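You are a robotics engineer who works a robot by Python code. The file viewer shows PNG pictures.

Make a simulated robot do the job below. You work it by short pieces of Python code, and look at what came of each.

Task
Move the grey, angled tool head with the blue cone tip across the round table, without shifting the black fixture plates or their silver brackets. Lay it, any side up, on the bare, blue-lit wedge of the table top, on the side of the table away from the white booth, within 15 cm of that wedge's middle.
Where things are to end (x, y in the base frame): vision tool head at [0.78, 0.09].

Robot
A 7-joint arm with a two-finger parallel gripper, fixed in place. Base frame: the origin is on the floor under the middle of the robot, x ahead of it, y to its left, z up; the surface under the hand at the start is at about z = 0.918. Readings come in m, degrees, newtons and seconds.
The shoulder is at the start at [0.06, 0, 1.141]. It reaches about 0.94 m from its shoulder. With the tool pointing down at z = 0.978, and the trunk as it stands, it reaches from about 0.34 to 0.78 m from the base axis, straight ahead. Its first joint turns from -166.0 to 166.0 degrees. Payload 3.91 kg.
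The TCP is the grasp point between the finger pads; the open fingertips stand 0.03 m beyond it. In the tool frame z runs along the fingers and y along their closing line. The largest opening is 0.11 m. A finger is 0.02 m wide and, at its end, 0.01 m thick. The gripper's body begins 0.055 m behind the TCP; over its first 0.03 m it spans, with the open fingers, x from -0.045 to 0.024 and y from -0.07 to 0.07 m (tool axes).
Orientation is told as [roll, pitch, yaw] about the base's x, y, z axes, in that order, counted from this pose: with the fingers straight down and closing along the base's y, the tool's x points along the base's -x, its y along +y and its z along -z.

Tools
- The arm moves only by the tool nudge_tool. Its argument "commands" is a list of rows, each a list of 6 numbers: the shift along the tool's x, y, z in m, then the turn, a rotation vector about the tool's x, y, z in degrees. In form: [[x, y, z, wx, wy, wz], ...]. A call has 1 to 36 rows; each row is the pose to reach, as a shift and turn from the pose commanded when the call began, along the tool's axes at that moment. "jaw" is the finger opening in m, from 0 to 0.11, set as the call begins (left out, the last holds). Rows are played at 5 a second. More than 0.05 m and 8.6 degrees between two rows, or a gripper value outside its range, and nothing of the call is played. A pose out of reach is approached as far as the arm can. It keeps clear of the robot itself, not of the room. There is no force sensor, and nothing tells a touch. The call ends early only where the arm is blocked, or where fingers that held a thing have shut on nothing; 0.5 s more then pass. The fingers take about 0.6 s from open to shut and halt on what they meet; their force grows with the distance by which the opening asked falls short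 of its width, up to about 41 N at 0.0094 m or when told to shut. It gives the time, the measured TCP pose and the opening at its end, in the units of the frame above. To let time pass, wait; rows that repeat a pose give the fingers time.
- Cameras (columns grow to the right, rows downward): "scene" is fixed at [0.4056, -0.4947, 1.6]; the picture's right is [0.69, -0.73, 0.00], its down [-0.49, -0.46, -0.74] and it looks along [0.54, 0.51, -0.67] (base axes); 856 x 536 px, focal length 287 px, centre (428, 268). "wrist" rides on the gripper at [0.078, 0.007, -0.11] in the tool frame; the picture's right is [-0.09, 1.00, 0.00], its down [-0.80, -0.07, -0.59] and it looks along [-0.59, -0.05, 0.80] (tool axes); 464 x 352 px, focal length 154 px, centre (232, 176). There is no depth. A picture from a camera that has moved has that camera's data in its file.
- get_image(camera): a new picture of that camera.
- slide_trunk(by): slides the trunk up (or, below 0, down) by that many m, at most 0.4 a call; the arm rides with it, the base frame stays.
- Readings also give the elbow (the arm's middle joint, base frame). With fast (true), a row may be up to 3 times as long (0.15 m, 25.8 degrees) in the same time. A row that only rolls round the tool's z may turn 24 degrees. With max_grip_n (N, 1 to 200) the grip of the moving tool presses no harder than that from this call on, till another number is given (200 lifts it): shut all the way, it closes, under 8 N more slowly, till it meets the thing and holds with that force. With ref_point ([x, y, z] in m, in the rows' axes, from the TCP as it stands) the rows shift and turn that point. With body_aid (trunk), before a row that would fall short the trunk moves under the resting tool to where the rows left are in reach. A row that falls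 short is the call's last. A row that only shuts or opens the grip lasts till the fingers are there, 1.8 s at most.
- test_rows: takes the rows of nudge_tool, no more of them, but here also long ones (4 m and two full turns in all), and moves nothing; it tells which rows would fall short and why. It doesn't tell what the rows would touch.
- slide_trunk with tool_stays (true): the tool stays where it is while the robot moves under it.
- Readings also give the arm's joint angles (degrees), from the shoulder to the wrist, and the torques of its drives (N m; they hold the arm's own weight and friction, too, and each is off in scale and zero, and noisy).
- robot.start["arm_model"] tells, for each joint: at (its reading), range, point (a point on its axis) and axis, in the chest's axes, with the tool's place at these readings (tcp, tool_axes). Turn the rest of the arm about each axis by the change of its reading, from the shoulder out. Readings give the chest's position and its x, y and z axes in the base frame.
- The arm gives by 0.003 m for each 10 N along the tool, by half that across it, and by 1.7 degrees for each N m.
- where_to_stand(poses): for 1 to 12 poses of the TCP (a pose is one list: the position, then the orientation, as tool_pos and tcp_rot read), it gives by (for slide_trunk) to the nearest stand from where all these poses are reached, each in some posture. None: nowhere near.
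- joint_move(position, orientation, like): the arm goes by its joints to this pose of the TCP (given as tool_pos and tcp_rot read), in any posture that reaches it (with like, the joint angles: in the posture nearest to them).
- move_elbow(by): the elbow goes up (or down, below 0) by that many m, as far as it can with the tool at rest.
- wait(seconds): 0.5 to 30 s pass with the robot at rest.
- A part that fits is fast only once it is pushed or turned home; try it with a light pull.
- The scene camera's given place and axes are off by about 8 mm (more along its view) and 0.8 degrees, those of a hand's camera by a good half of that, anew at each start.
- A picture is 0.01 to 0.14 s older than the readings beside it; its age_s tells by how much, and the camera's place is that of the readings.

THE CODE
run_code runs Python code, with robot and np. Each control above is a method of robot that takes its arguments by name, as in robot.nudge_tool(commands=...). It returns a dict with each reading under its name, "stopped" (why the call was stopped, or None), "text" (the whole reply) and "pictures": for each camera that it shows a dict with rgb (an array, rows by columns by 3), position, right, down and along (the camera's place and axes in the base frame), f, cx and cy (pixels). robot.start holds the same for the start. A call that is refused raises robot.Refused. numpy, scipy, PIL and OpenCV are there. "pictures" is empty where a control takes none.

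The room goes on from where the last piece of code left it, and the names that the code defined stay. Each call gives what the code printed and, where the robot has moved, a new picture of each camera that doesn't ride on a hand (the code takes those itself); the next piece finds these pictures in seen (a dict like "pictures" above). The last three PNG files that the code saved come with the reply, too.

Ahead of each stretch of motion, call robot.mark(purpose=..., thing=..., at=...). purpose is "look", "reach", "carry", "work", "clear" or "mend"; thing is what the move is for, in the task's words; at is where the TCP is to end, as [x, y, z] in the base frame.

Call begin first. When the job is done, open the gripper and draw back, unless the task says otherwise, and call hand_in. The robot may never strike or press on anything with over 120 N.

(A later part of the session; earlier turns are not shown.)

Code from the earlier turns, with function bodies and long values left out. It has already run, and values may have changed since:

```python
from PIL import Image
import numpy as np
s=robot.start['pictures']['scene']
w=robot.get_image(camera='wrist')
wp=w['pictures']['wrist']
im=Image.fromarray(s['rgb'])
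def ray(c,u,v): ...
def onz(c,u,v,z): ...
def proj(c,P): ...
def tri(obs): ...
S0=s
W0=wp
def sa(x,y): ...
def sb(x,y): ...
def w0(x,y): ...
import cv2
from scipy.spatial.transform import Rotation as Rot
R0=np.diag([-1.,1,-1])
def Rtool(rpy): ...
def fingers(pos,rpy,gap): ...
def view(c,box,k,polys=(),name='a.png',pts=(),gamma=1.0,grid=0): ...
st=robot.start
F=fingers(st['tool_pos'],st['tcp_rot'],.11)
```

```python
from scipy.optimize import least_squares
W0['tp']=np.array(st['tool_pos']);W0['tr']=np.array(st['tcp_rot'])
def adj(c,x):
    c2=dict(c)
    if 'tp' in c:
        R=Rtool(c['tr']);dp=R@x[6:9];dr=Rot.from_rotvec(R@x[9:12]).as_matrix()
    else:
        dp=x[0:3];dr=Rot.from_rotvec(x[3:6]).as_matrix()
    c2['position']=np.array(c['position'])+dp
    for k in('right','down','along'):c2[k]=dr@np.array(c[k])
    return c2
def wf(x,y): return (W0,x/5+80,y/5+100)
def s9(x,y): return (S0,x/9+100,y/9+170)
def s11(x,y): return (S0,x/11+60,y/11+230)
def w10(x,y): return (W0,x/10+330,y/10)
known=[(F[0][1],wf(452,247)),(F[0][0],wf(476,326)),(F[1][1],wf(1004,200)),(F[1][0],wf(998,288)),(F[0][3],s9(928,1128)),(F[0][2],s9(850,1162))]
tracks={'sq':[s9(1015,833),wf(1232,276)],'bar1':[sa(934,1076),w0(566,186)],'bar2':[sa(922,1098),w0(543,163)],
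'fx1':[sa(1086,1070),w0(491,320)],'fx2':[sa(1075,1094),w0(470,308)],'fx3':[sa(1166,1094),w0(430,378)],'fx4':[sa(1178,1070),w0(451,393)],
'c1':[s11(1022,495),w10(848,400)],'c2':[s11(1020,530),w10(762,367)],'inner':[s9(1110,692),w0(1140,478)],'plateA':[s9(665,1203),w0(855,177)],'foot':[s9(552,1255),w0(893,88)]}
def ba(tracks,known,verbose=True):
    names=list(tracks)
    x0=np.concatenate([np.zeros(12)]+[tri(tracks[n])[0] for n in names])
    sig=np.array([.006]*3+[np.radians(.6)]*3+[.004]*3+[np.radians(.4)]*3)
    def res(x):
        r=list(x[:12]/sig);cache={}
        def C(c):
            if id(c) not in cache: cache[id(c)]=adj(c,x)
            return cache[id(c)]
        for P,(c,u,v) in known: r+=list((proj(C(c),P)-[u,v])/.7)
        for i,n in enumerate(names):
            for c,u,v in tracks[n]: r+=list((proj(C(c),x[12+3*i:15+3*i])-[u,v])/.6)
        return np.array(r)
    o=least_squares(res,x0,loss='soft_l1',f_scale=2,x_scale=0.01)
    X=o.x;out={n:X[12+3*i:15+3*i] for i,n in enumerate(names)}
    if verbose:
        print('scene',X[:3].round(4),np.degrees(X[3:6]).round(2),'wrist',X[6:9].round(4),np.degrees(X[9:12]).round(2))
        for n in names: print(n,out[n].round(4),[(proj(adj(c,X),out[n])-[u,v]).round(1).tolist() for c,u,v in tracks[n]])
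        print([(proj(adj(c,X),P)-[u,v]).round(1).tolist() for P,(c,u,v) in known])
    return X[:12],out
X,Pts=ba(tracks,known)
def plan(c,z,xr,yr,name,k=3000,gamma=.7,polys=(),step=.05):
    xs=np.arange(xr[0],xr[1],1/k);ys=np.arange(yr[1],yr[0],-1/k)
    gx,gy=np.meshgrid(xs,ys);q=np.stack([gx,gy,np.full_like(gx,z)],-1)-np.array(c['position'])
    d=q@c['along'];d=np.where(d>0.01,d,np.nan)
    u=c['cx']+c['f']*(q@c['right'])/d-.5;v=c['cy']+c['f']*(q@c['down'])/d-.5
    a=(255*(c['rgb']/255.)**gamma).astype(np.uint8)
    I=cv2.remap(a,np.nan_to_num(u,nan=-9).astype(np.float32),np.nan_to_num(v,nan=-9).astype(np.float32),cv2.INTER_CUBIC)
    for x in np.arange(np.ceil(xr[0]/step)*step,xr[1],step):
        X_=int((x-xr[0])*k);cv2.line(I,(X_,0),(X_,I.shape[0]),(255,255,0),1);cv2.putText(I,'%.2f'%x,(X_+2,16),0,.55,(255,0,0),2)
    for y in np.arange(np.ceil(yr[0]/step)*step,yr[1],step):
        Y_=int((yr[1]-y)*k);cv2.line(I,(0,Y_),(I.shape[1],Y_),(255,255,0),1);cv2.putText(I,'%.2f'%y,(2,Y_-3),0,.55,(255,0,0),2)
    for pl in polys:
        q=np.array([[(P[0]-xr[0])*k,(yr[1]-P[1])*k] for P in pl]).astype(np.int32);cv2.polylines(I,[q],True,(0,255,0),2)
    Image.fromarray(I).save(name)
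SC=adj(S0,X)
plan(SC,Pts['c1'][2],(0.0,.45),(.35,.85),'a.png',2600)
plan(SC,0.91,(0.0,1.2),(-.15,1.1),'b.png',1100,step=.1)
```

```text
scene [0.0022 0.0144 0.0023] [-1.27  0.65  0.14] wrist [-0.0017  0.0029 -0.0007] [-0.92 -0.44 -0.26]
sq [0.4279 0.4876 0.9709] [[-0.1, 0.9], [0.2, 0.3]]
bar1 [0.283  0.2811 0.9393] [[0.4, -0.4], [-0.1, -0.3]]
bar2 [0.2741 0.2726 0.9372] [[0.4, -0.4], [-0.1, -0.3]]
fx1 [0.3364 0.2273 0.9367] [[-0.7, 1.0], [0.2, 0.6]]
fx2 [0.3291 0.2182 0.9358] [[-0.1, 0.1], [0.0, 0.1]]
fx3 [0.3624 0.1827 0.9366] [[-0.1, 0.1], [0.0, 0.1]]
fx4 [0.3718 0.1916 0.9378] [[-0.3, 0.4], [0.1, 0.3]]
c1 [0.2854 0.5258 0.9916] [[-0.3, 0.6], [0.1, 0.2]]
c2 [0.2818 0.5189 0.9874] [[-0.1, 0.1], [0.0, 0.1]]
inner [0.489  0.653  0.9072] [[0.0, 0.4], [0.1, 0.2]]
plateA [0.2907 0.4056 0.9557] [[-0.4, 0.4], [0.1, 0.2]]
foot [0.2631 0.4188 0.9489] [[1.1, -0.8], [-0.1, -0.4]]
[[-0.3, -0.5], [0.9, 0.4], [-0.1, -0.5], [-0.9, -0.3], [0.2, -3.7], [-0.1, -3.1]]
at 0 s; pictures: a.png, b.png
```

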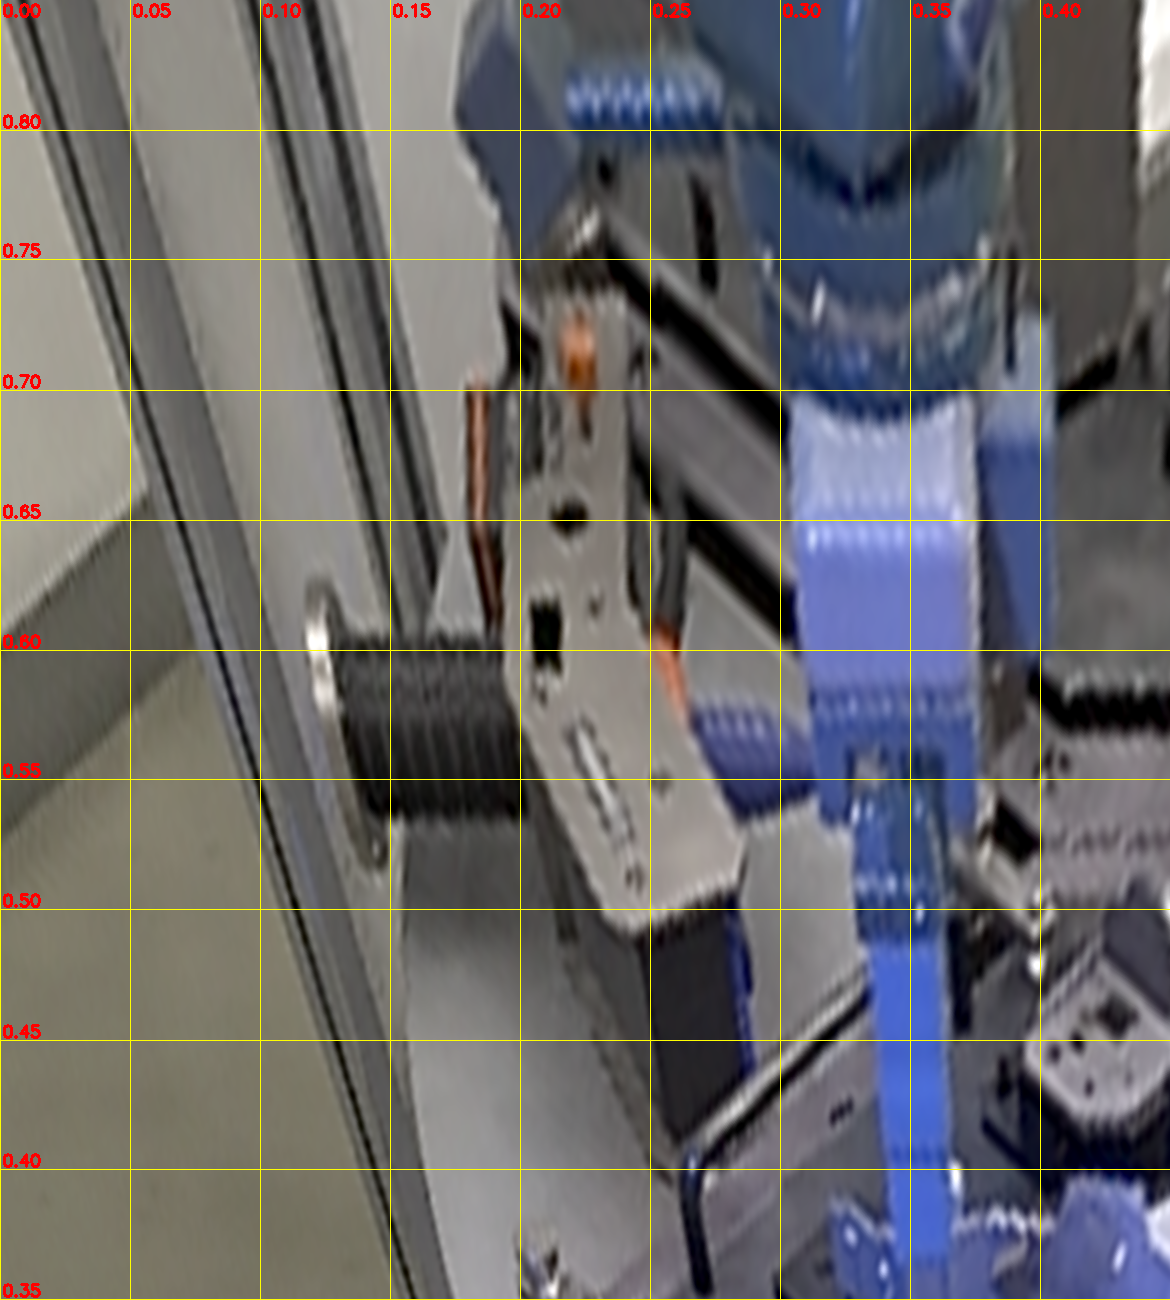

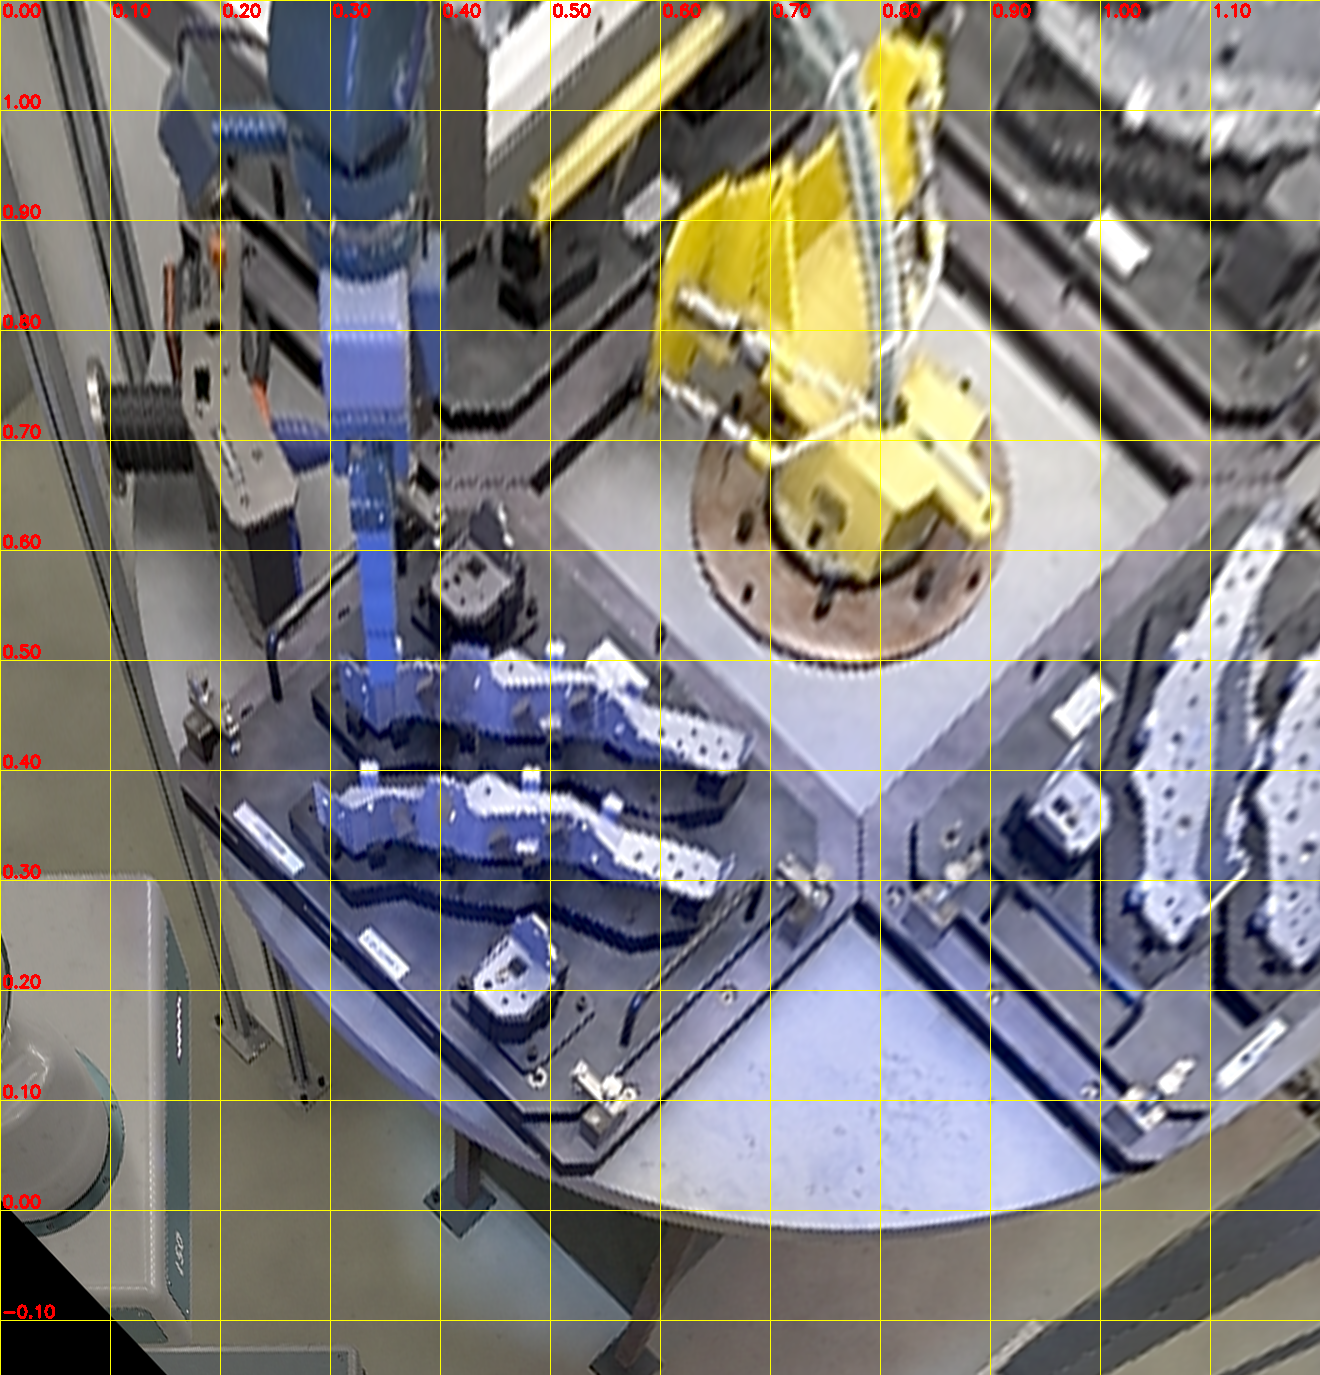

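```python
WC=adj(W0,X)
def A(o): return (adj(o[0],X),o[1],o[2])
print('tie',tri([A(sa(1272,340)),A(w0(1268,778))]))
for n,(u,v) in {'leg1':(178,387),'leg2':(212,383)}.items(): print(n,onz(SC,u,v,0).round(3))
for n,(u,v) in {'post bottom':(188.3,229.4),'post bottom2':(182.5,234.5),'rail bot L':(0,242.5),'rail bot R':(90,241.5),'rail top L':(0,234),'rail top R':(115,232),'far post bottom':(253,157)}.items():
    print(n,[onz(SC,u,v,z).round(3).tolist() for z in(.95,1.0,1.05)])
view(S0,(0,0,300,420),3,[],'a.png',gamma=.6)
view(W0,(330,100,464,352),5,[],'c.png',gamma=.7)
```

```text
tie (array([0.7003, 0.7583, 1.0315]), [array([0.1, 0.2]), array([0.4, 0.3])])
leg1 [-0.034  1.013 -0.   ]
leg2 [0.105 0.901 0.   ]
post bottom [[0.432, 0.792, 0.95], [0.43, 0.694, 1.0], [0.428, 0.597, 1.05]]
post bottom2 [[0.407, 0.771, 0.95], [0.407, 0.675, 1.0], [0.407, 0.579, 1.05]]
rail bot L [[-0.056, 1.18, 0.95], [-0.02, 1.053, 1.0], [0.015, 0.926, 1.05]]
rail bot R [[0.165, 0.96, 0.95], [0.184, 0.85, 1.0], [0.202, 0.739, 1.05]]
rail top L [[-0.057, 1.253, 0.95], [-0.021, 1.12, 1.0], [0.015, 0.988, 1.05]]
rail top R [[0.237, 0.968, 0.95], [0.251, 0.857, 1.0], [0.264, 0.746, 1.05]]
far post bottom [[0.885, 1.293, 0.95], [0.849, 1.157, 1.0], [0.812, 1.021, 1.05]]
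at 0 s; pictures: a.png, c.png
```

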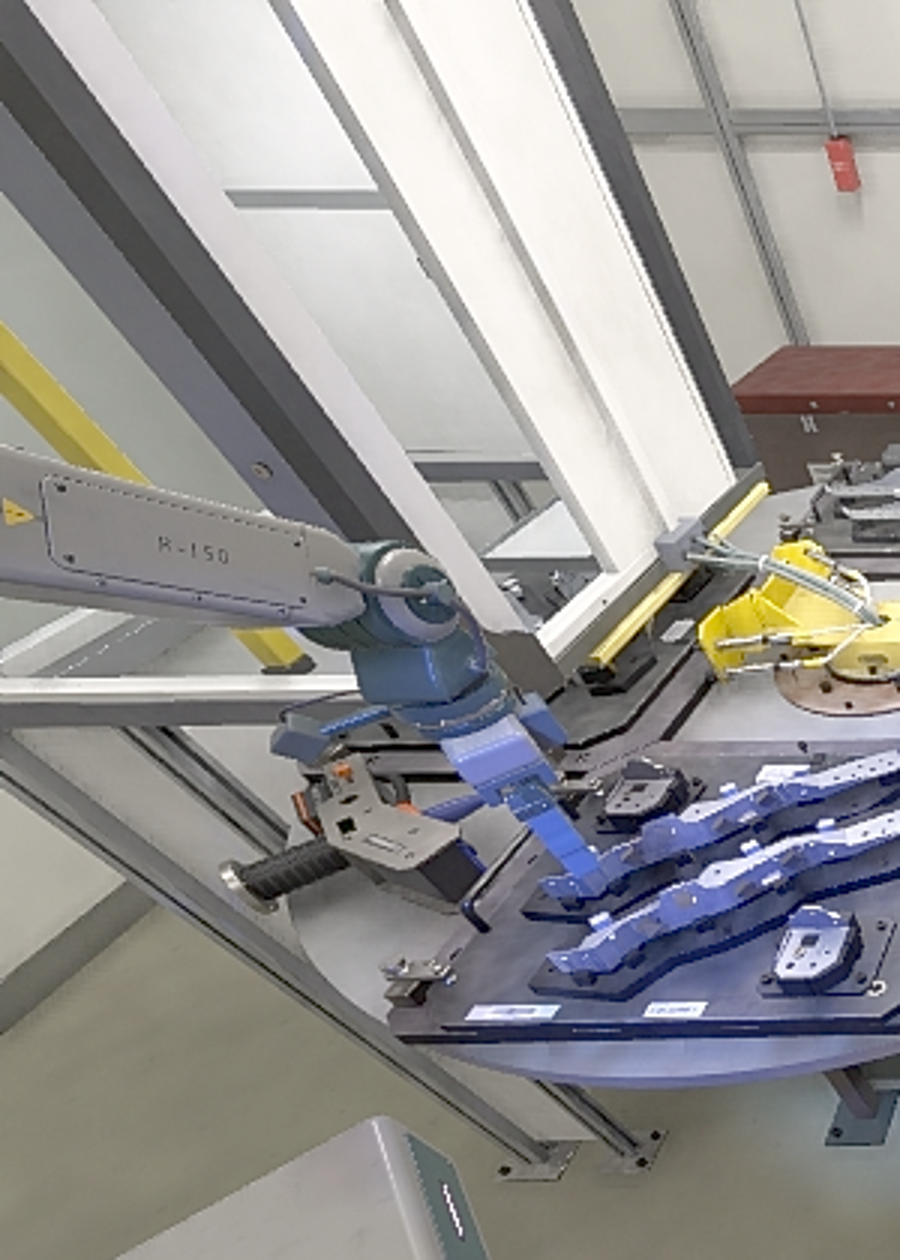

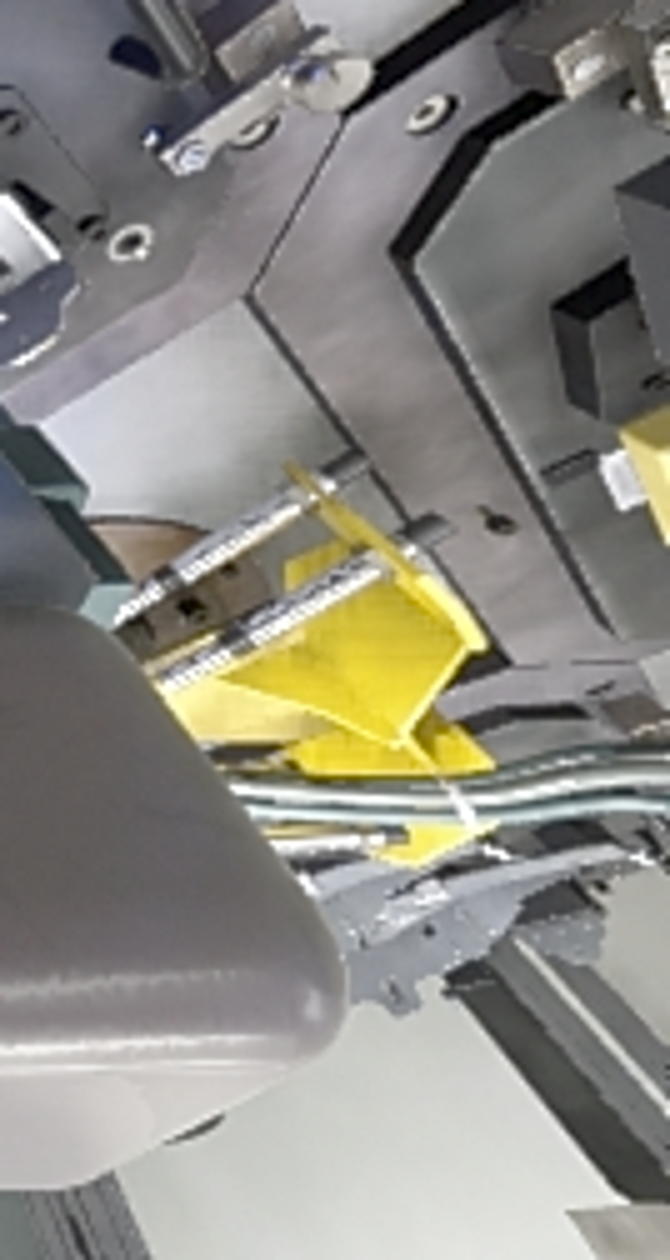

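```python
from scipy.spatial.transform import Slerp
from scipy.interpolate import PchipInterpolator
cmd={'p':np.array([0.362,0.3247,1.0868]),'r':np.array([0,0,0.05])}
def rows_for(wps,step=.03,astep=7.0,ease=True):
    Q=np.array([np.r_[cmd['p'],cmd['r']]]+[np.r_[p,r] for p,r in wps],float)
    d=np.maximum(np.linalg.norm(np.diff(Q[:,:3],axis=0),axis=1)/step,np.linalg.norm(np.diff(Q[:,3:],axis=0),axis=1)/astep)
    t=np.r_[0,np.cumsum(d)];f=PchipInterpolator(t,Q)
    n=max(1,int(np.ceil(t[-1])))
    wgt=np.ones(n)
    if ease and n>1: wgt=np.r_[.5,np.ones(n-1),.5]
    ts=np.cumsum(wgt)/wgt.sum()*t[-1]
    Rc=Rtool(cmd['r']);rows=[]
    for q in f(ts):
        rows.append([float(v) for v in np.r_[Rc.T@(q[:3]-cmd['p']),Rot.from_matrix(Rc.T@Rtool(q[3:])).as_rotvec(degrees=True)]])
    return rows
def go(wps,step=.03,astep=7.0,**kw):
    r=robot.nudge_tool(commands=rows_for(wps,step,astep),**kw)
    cmd['p']=np.array(wps[-1][0],float);cmd['r']=np.array(wps[-1][1],float)
    print(r['text']);return r
def wpic(r):
    c=robot.get_image(camera='wrist')['pictures']['wrist'];c['tp']=np.array(r['tool_pos']);c['tr']=np.array(r['tcp_rot']);return c
w1=[([0.275,0.45,1.105],[0,0,75])]
print(robot.test_rows(commands=rows_for(w1+[([0.235,0.55,1.08],[0,0,110]),([0.23,0.58,0.99],[0,0,110])]))['text'])
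robot.mark(purpose='reach',thing='grey angled tool head',at=w1[-1][0])
r=go(w1,astep=8)
W1=wpic(r)
view(W1,(0,0,464,352),3,[],'c.png',gamma=.8)
```

```text
every row is in reach
t: 2.6
tool_pos: [0.2741, 0.4504, 1.1042]
tcp_rot: [-0.1, 0.0, 75.1]
finger_gap: 0.1099
joint angles: [-47.2, 25.3, 22.4, 99.9, -11.3, 57.1, -1.1]
joint torques: [0.29, -15.7, -0.18, -8.03, 0.01, 0.21, 0.03]
elbow: [0.1818, 0.1523, 1.4664]
joints allow a turn about the tool's z of: [220.0, -210.0]
trunk travel left (down, up): [-0.586, 0.024]
chest position: [0.0004, -0.0004, 1.1408]
chest axes: [[1.0, 0.0, 0.0], [0.0, 1.0, -0.0001], [0.0, 0.0001, 1.0]]
at 3 s; pictures: scene, c.png
```

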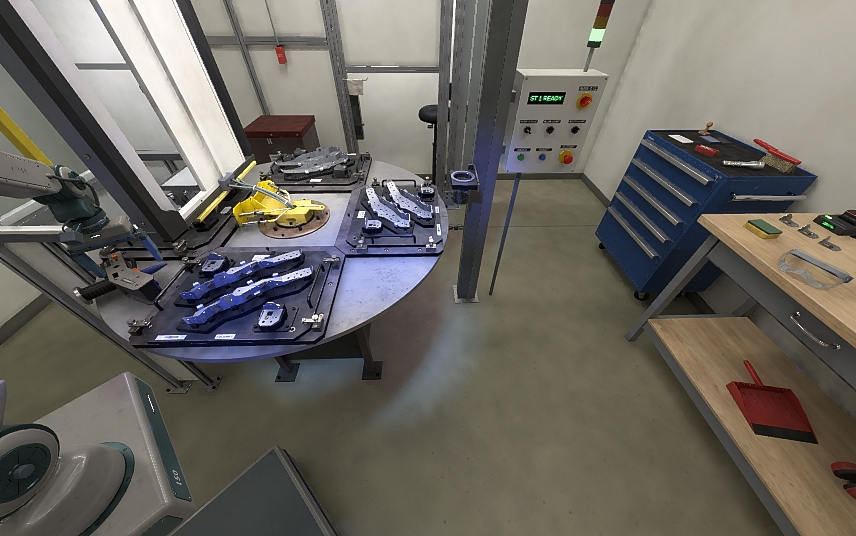

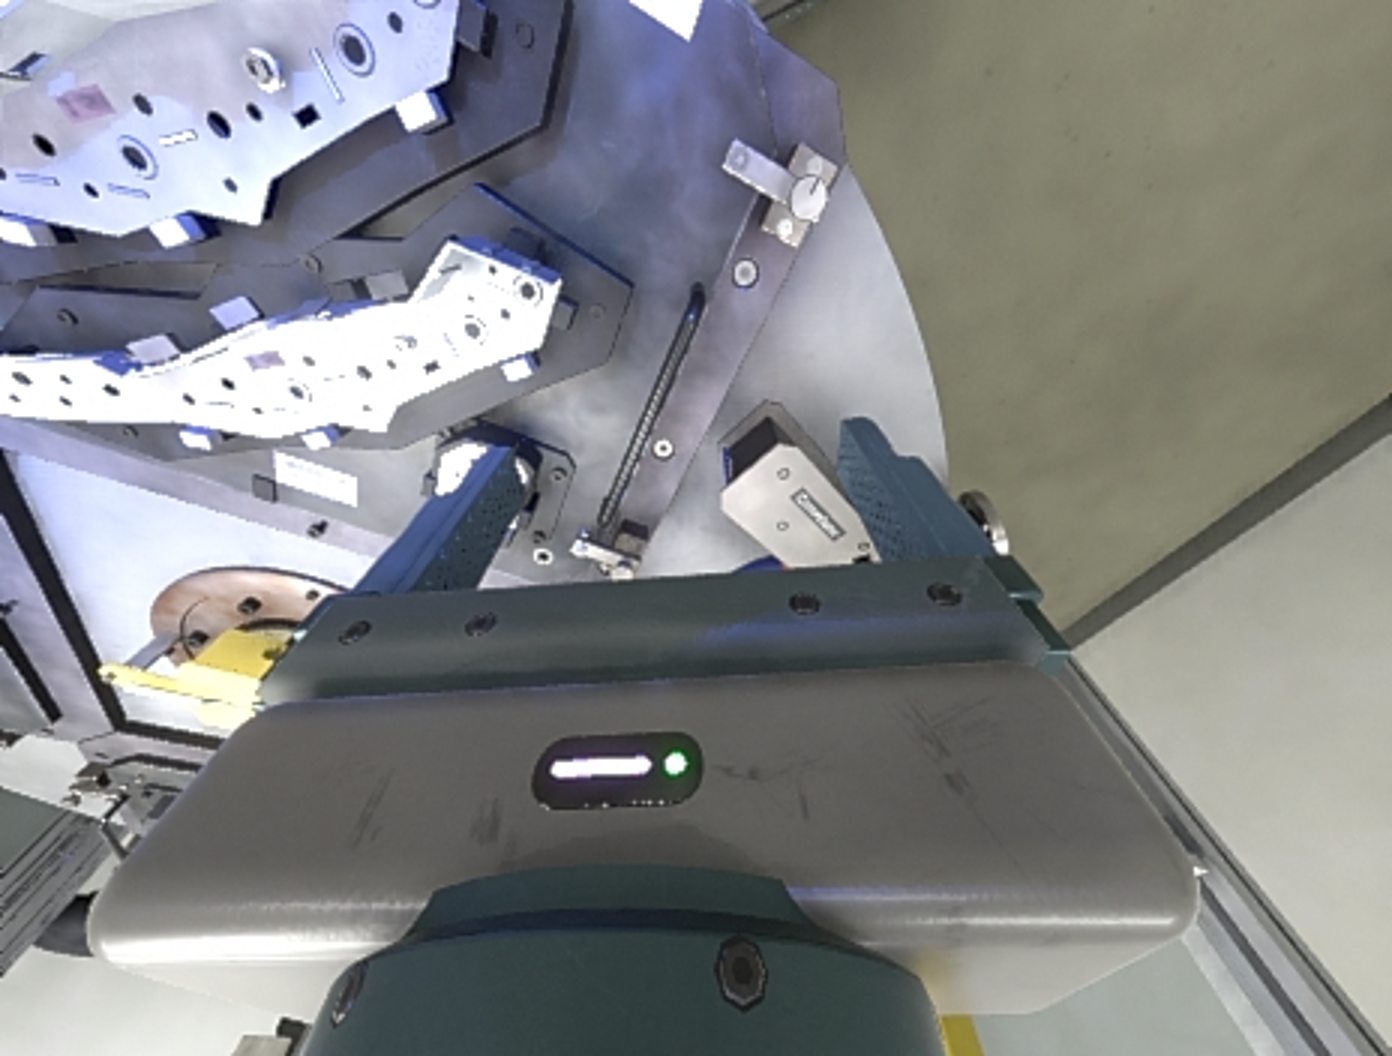

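```python
S1=seen['scene']
F1=fingers(W1['tp'],W1['tr'],.11)
view(adj(S1,X),(60,190,210,330),10,F1,'a.png',gamma=.6)
view(adj(W1,X),(170,0,340,200),7,[],'c.png',gamma=1.0,pts=[Pts[k] for k in('c1','c2','plateA','foot','bar1')])
```

```text
at 3 s; pictures: a.png, c.png
```

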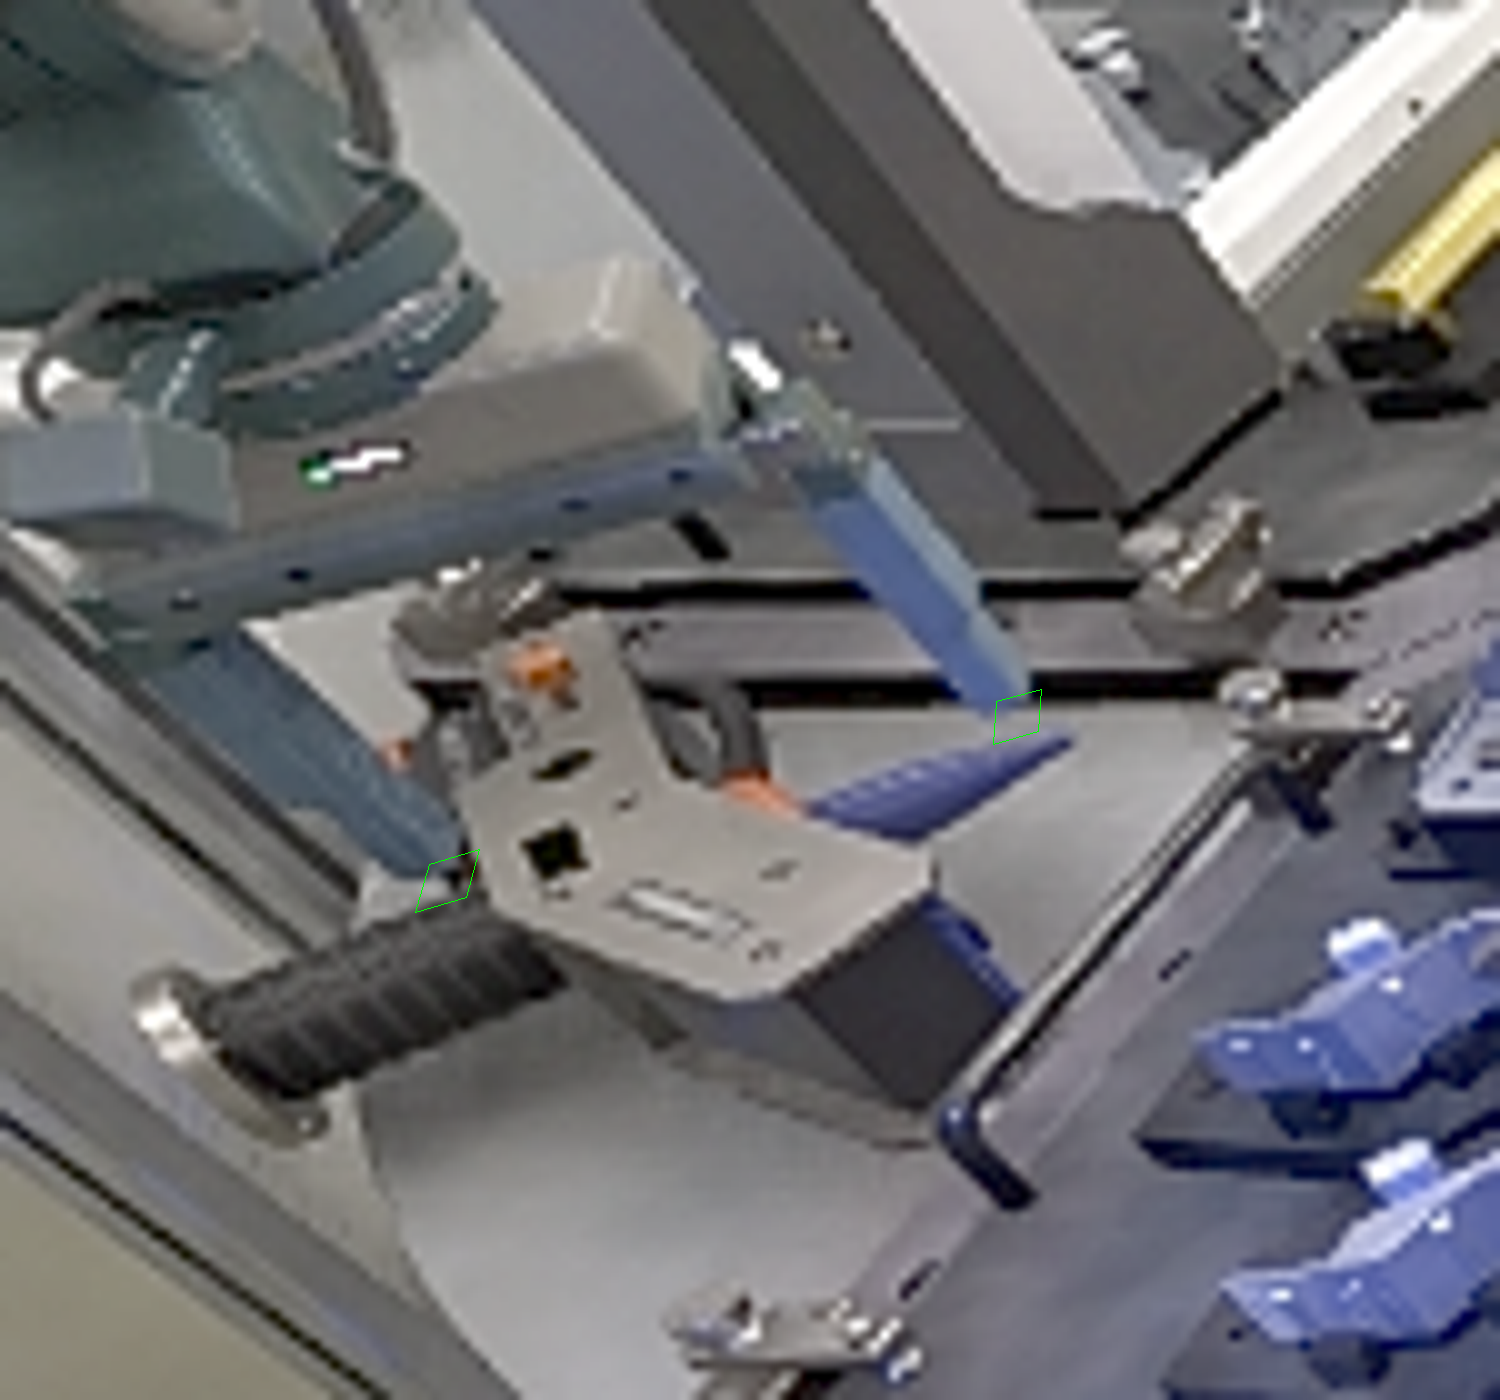

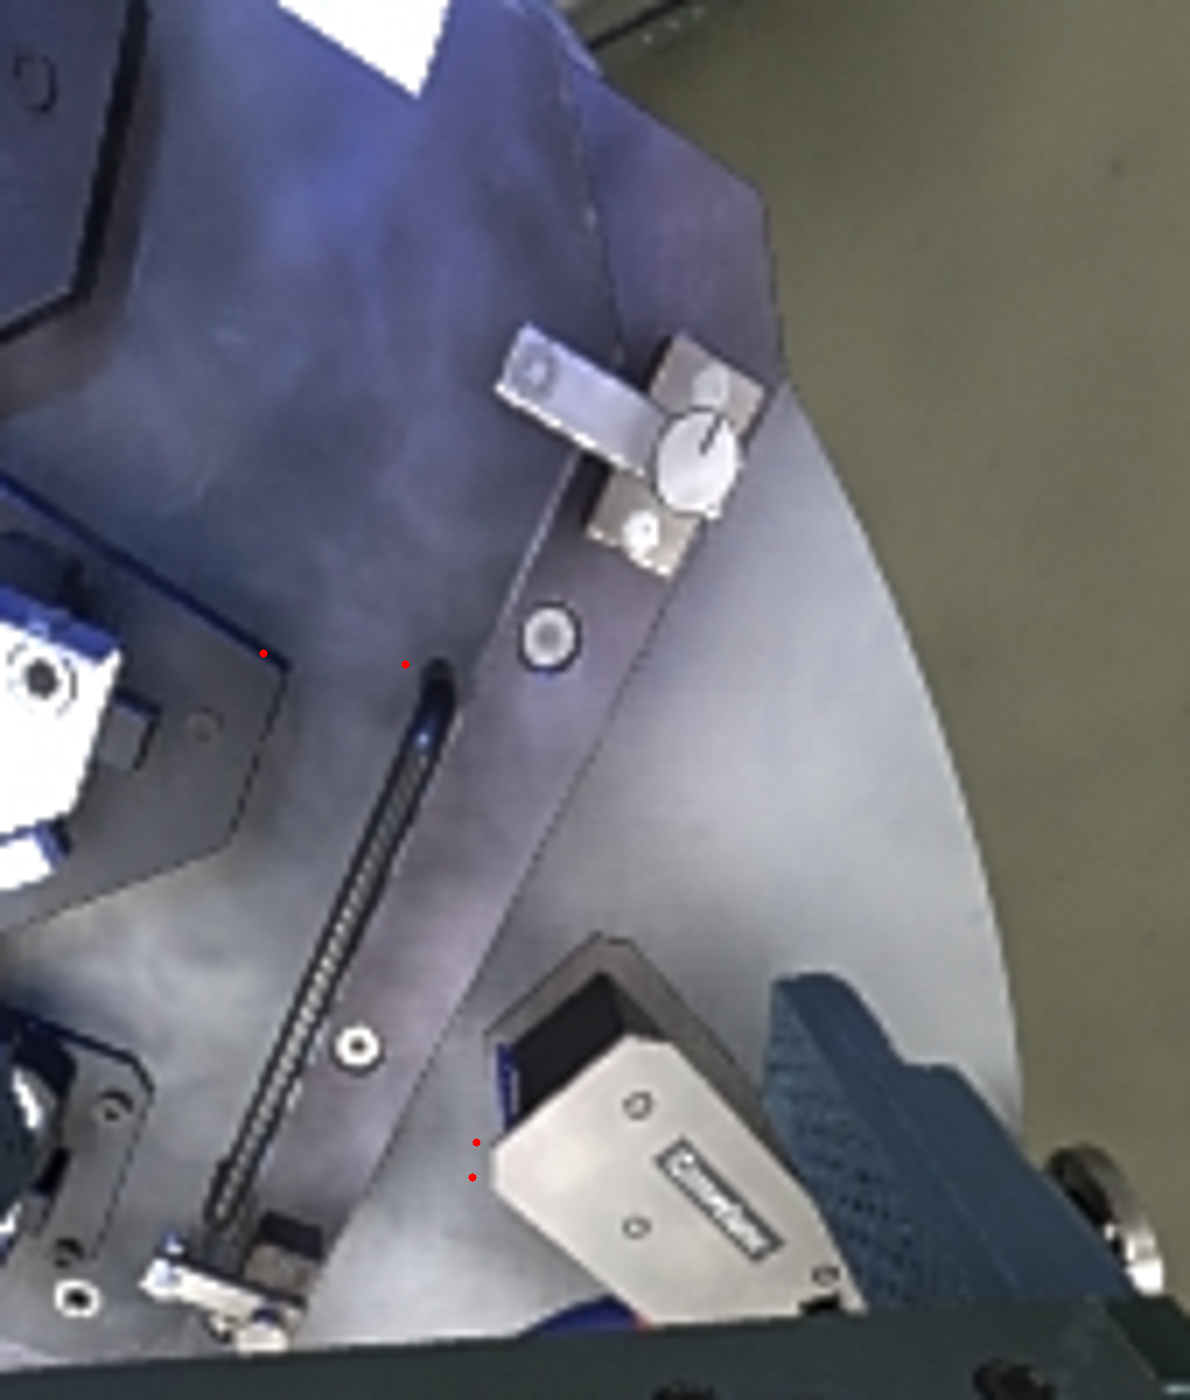

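```python
def s10(x,y): return (S0,x/10+60,y/10+190)
def w17(x,y): return (W1,x/7+170,y/7)
def w13(x,y): return (W1,x/3,y/3)
D=dict(S0);D['rgb']=np.clip(np.abs(S0['rgb'].astype(int)-S1['rgb'])*3,0,255).astype(np.uint8)
known=known[:4]+[(F1[0][1],s10(985,723)),(F1[1][1],s10(449,870)),(F[0][3],s9(899,1066)),(F[0][2],s9(821,1103))]
tracks['c1']+= [w17(497,1186)];tracks['c2']=[s10(931,880),w10(762,367),w17(496,1150)]
tracks['plateA']+=[w17(288,668)];tracks['foot']+=[w17(438,672)]
tracks['screw1']=[s10(1175,962),w10(205,725),w17(357,1046)]
tracks['screw2']=[s10(918,1280),w0(899,0),w17(549,637)]
tracks['ring']=[wf(1381,241),w17(76,1298)]
tracks['h1']=[w0(816,304),w17(42,680)]
tracks['h2']=[wf(971,136),w13(473,329)]
tracks['h3']=[wf(633,102),w13(354,48)]
tracks['h4']=[wf(678,202),w13(306,117)]
tracks['h5']=[wf(665,300),w13(219,124)]
tracks['h6']=[wf(671,398),w13(135,157)]
tracks['ts1']=[s10(764,951),w17(637,1105)]
tracks['ts2']=[s10(778,870),w17(636,1227)]
tracks['ts3']=[s10(557,893),w17(825,1272)]
tracks['c3']=[s10(775,992),w17(632,1037)]
tracks['c4']=[s10(725,1000),w17(666,1044)]
tracks['bot']=[w10(328,425),w17(487,1033)]
tracks['bot3']=[w10(303,35),w17(600,935)]
tracks['tip']=[s10(1070,739),w10(1135,720)]
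tracks['bar3']=[sa(791,1076),w17(417,96)]
tracks['tie']=[sa(1272,340),w0(1268,778)]
tracks['apex']=[s10(1352,675),w10(693,1236)]
X,Pts=ba(tracks,known)
SC=adj(S0,X);SC1=adj(S1,X)
view(adj(D,X),(100,170,240,320),6,F+F1,'c.png')
plan(SC1,Pts['ts1'][2],(0.0,.5),(.4,.85),'a.png',2600)
plan(SC1,0.90,(0.0,1.2),(-.15,1.1),'b.png',1100,step=.1)
for n,(u,v) in {'leg1':(178,387),'leg2':(212,383)}.items(): print(n,onz(SC,u,v,0).round(3))
for n,o in {'post corner':s10(1128,515),'post L':s10(1040,510),'post R':s10(1285,385),'rail L':(0,0,242.5)}.items():
    print(n,[onz(SC,o[1],o[2],z).round(3).tolist() for z in(.98,1.0,1.02,1.04)])
```

```text
scene [-0.0021 -0.0042 -0.0028] [-0.97  0.34 -0.04] wrist [-0.0019  0.0044 -0.0015] [-0.43 -0.14 -0.21]
sq [0.432  0.4927 0.9604] [[-0.0, 0.0], [0.0, 0.0]]
bar1 [0.2818 0.2776 0.9273] [[0.1, -0.0], [-0.0, -0.0]]
bar2 [0.2725 0.2687 0.9254] [[-0.0, 0.0], [0.0, 0.0]]
fx1 [0.3373 0.2216 0.9265] [[-0.6, 0.8], [0.2, 0.6]]
fx2 [0.3297 0.2121 0.9256] [[-0.0, 0.0], [0.0, 0.0]]
fx3 [0.3639 0.1755 0.9273] [[0.1, -0.2], [-0.0, -0.1]]
fx4 [0.3737 0.1848 0.9285] [[-0.1, 0.1], [0.0, 0.1]]
c1 [0.2843 0.5425 0.972 ] [[-0.2, 0.5], [0.0, -0.0], [-0.3, 0.2]]
c2 [0.2806 0.5336 0.9692] [[-0.5, 0.2], [-0.2, 0.1], [0.1, 0.3]]
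inner [0.4942 0.6619 0.8947] [[-0.0, 0.2], [0.1, 0.1]]
plateA [0.29   0.4099 0.94  ] [[-0.3, 0.6], [0.4, 0.3], [-0.1, -0.2]]
foot [0.2599 0.4239 0.9315] [[0.6, -0.1], [-0.1, -0.9], [-1.0, 0.4]]
screw1 [0.315  0.5148 0.9204] [[-0.6, 0.1], [-0.5, 0.4], [0.7, 0.5]]
screw2 [0.2317 0.4278 0.9147] [[1.9, -0.2], [0.2, -0.8], [-0.8, -0.1]]
ring [0.4364 0.5604 0.9363] [[0.0, 0.0], [0.0, -0.1]]
h1 [0.3373 0.3922 0.9578] [[0.3, 0.3], [0.2, -0.4]]
h2 [0.3755 0.3983 0.9562] [[0.0, 0.0], [0.0, -0.0]]
h3 [0.3568 0.2932 0.9541] [[0.3, 0.2], [0.1, -0.2]]
h4 [0.3916 0.3024 0.9532] [[0.4, 0.4], [0.2, -0.4]]
h5 [0.429  0.2915 0.9528] [[0.1, 0.2], [0.1, -0.1]]
h6 [0.4772 0.2859 0.9491] [[0.1, 0.1], [0.0, -0.1]]
ts1 [0.2413 0.5309 0.9713] [[0.2, -0.2], [0.2, -0.1]]
ts2 [0.2511 0.5701 0.9704] [[0.0, -0.0], [0.0, -0.0]]
ts3 [0.2031 0.6044 0.9711] [[-0.1, 0.1], [-0.1, 0.0]]
c3 [0.2383 0.5136 0.9676] [[-0.0, 0.1], [-0.0, 0.0]]
c4 [0.2299 0.5164 0.971 ] [[0.4, -0.5], [0.4, -0.2]]
bot [0.28   0.5323 0.9005] [[-0.1, -0.1], [-0.1, 0.2]]
bot3 [0.238  0.5166 0.8932] [[-0.2, -0.2], [-0.3, 0.4]]
tip [0.3241 0.6426 0.9316] [[0.0, -0.1], [-0.0, -0.1]]
bar3 [0.2293 0.3321 0.9283] [[0.2, -0.1], [0.1, -0.0]]
tie [0.7087 0.7666 1.0225] [[0.1, 0.3], [0.1, 0.1]]
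apex [0.4014 0.633  0.9196] [[0.1, -0.5], [-0.1, -0.2]]
[[-0.1, -0.4], [1.0, 0.4], [-0.5, -0.0], [-1.2, 0.2], [-1.5, -0.5], [-0.4, -0.3], [0.6, -0.2], [0.4, -0.0]]
leg1 [-0.025  1.004  0.   ]
leg2 [ 0.113  0.892 -0.   ]
post corner [[0.375, 0.678, 0.98], [0.376, 0.64, 1.0], [0.377, 0.602, 1.02], [0.377, 0.564, 1.04]]
post L [[0.355, 0.703, 0.98], [0.356, 0.664, 1.0], [0.358, 0.625, 1.02], [0.359, 0.586, 1.04]]
post R [[0.436, 0.726, 0.98], [0.435, 0.686, 1.0], [0.434, 0.646, 1.02], [0.433, 0.607, 1.04]]
rail L [[-0.031, 1.092, 0.98], [-0.017, 1.04, 1.0], [-0.003, 0.989, 1.02], [0.011, 0.937, 1.04]]
at 3 s; pictures: c.png, a.png, b.png
```

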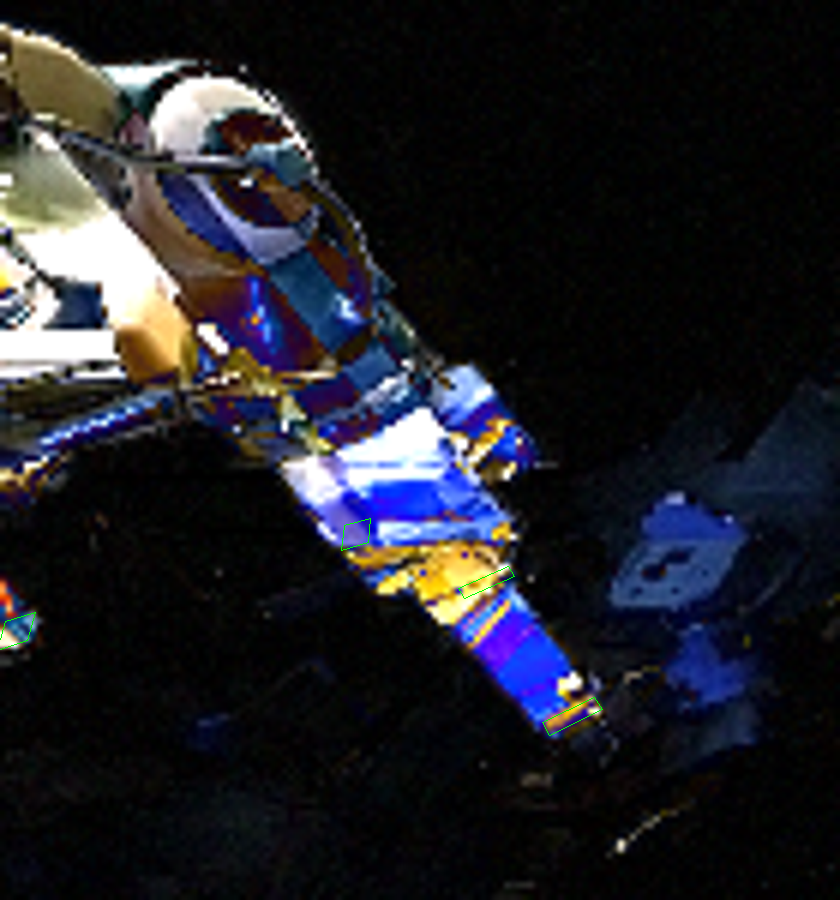

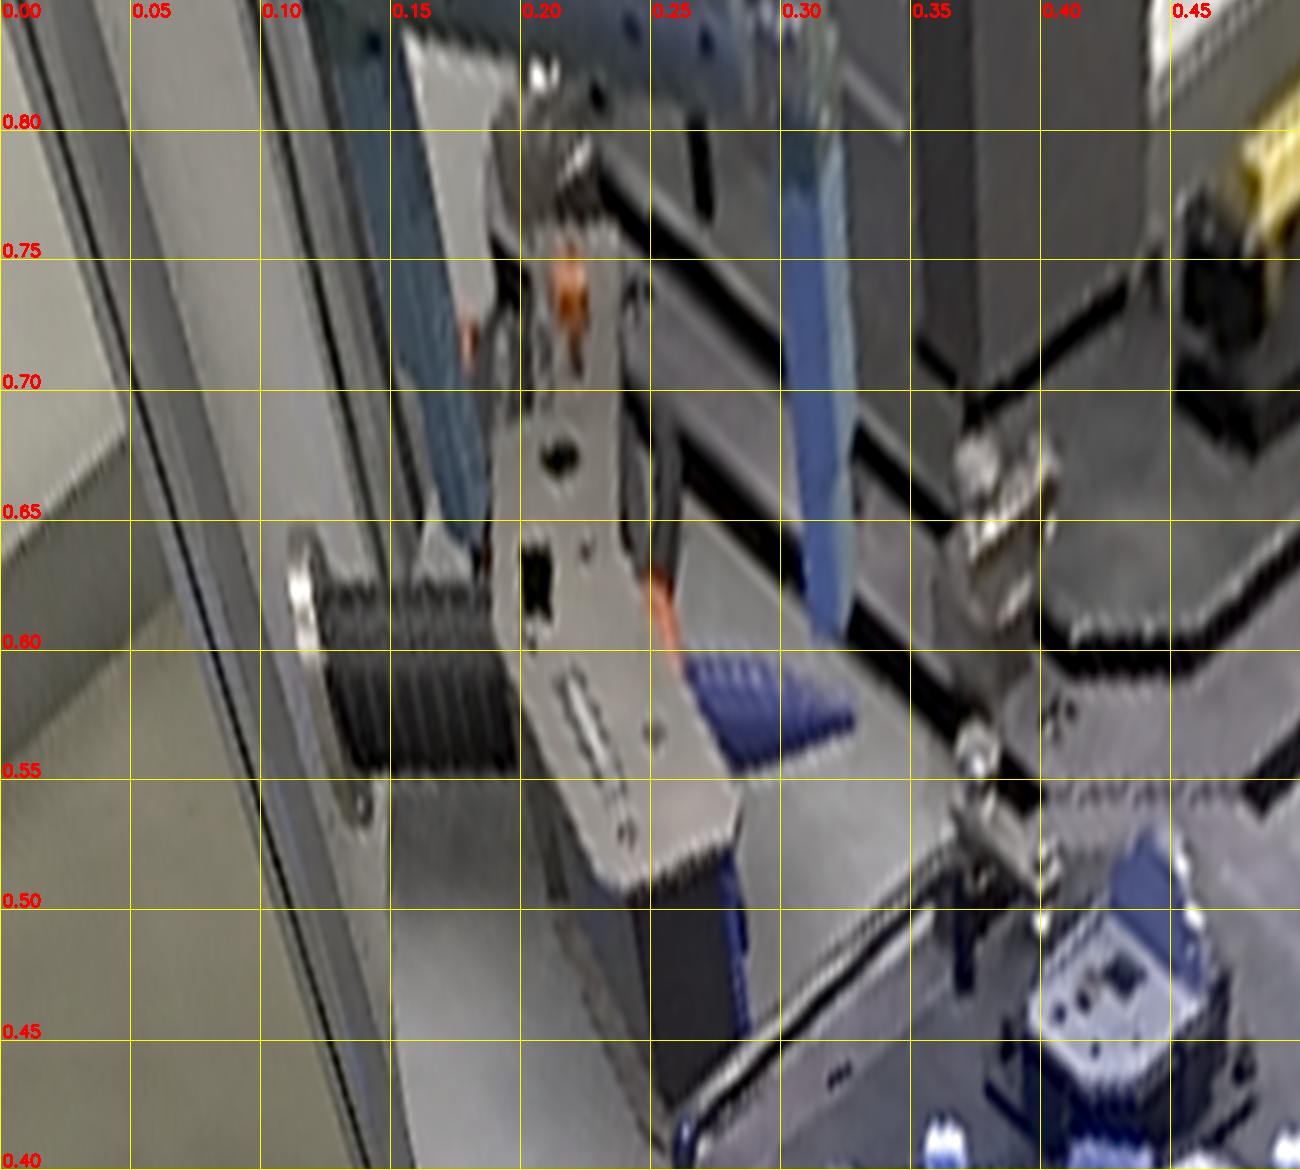

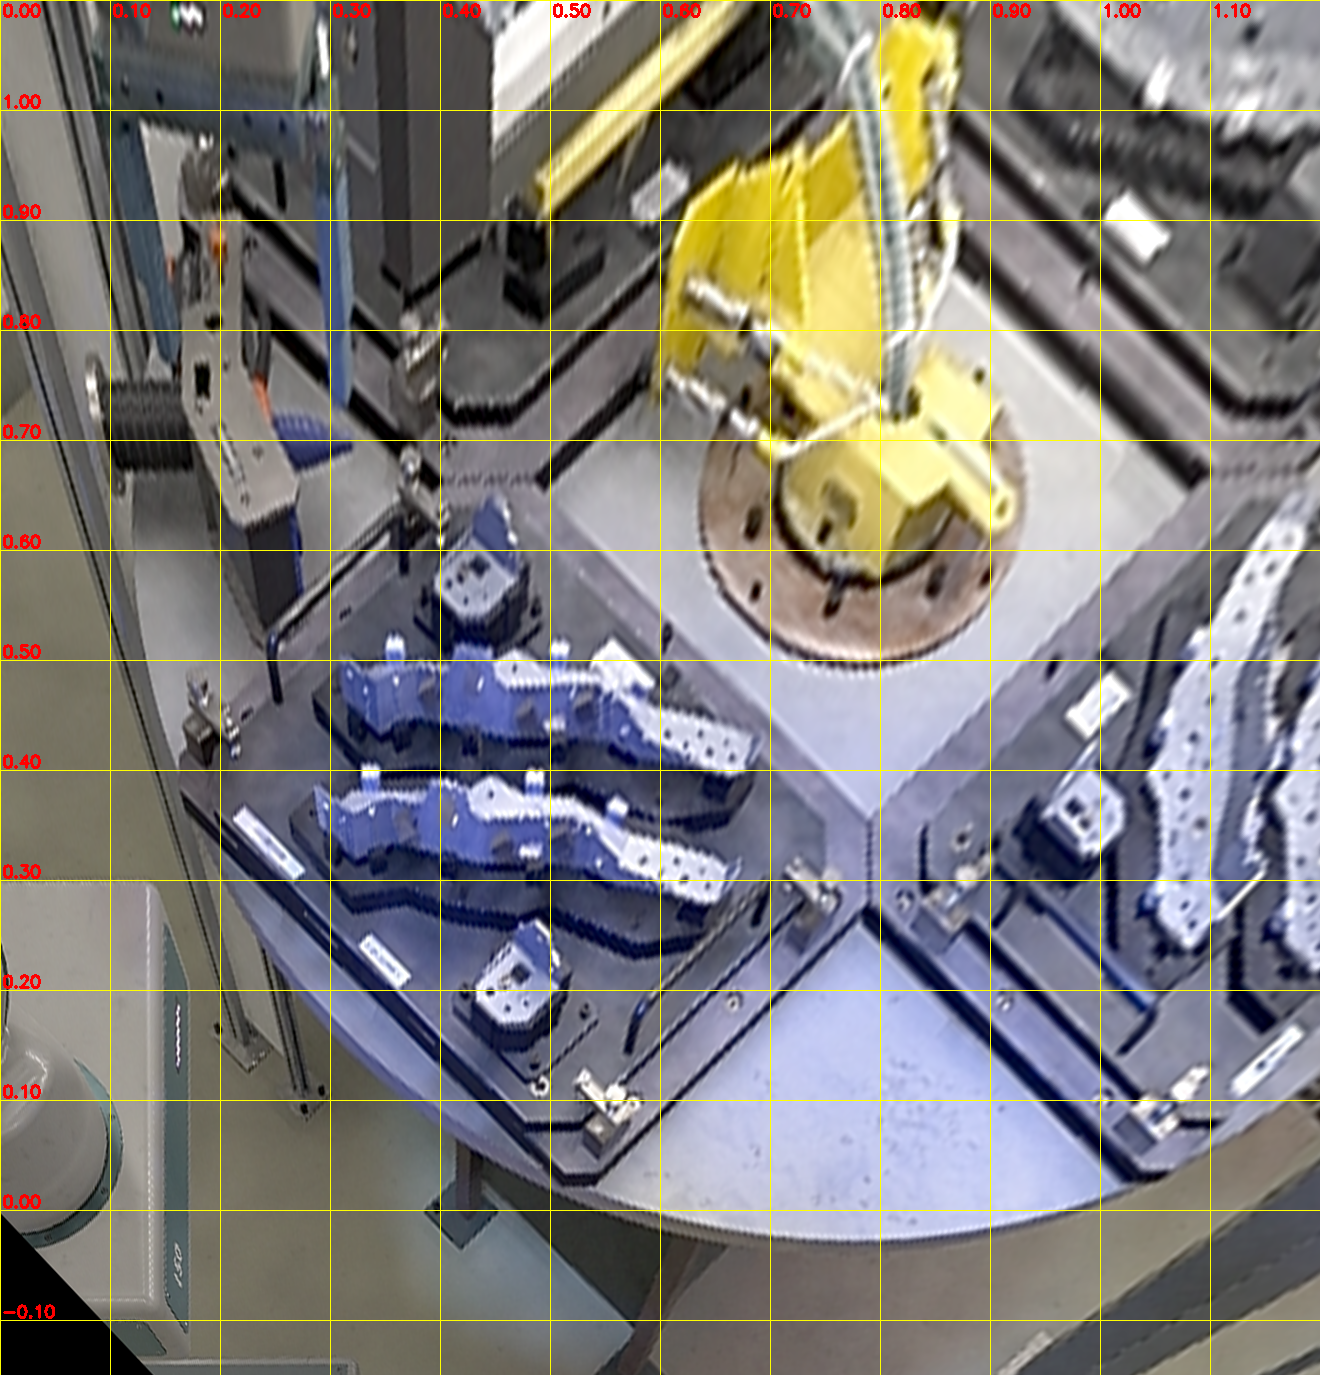

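```python
for o in [s10(1285,385),s10(1285,398),s10(1300,370),s10(1128,520)]:
    print(tri([A(o),A((W0,453.8,137.5))]))
print('yellow end',tri([A(s10(1415,305)),A((W0,454.2,186))]))
view(SC1,(155,360,235,410),14,[],'a.png',gamma=.6)
view(SC,(0,200,130,300),11,[],'b.png',gamma=.6)
view(adj(W0,X),(400,70,464,230),8,[],'c.png',gamma=.6)
```

```text
(array([0.4281, 0.7113, 0.9682]), [array([0.7, 5.2]), array([12.2,  7.7])])
(array([0.4269, 0.7101, 0.9666]), [array([0.7, 4.5]), array([10.8,  6.6])])
(array([0.4336, 0.7238, 0.9626]), [array([0.7, 5.8]), array([13.4,  8.6])])
(array([0.3769, 0.5849, 1.0298]), [array([-0.2, -0.7]), array([-2.4, -1.1])])
yellow end (array([0.4816, 0.6905, 1.0076]), [array([0.2, 0.3]), array([1.1, 0.5])])
at 3 s; pictures: a.png, b.png, c.png
```

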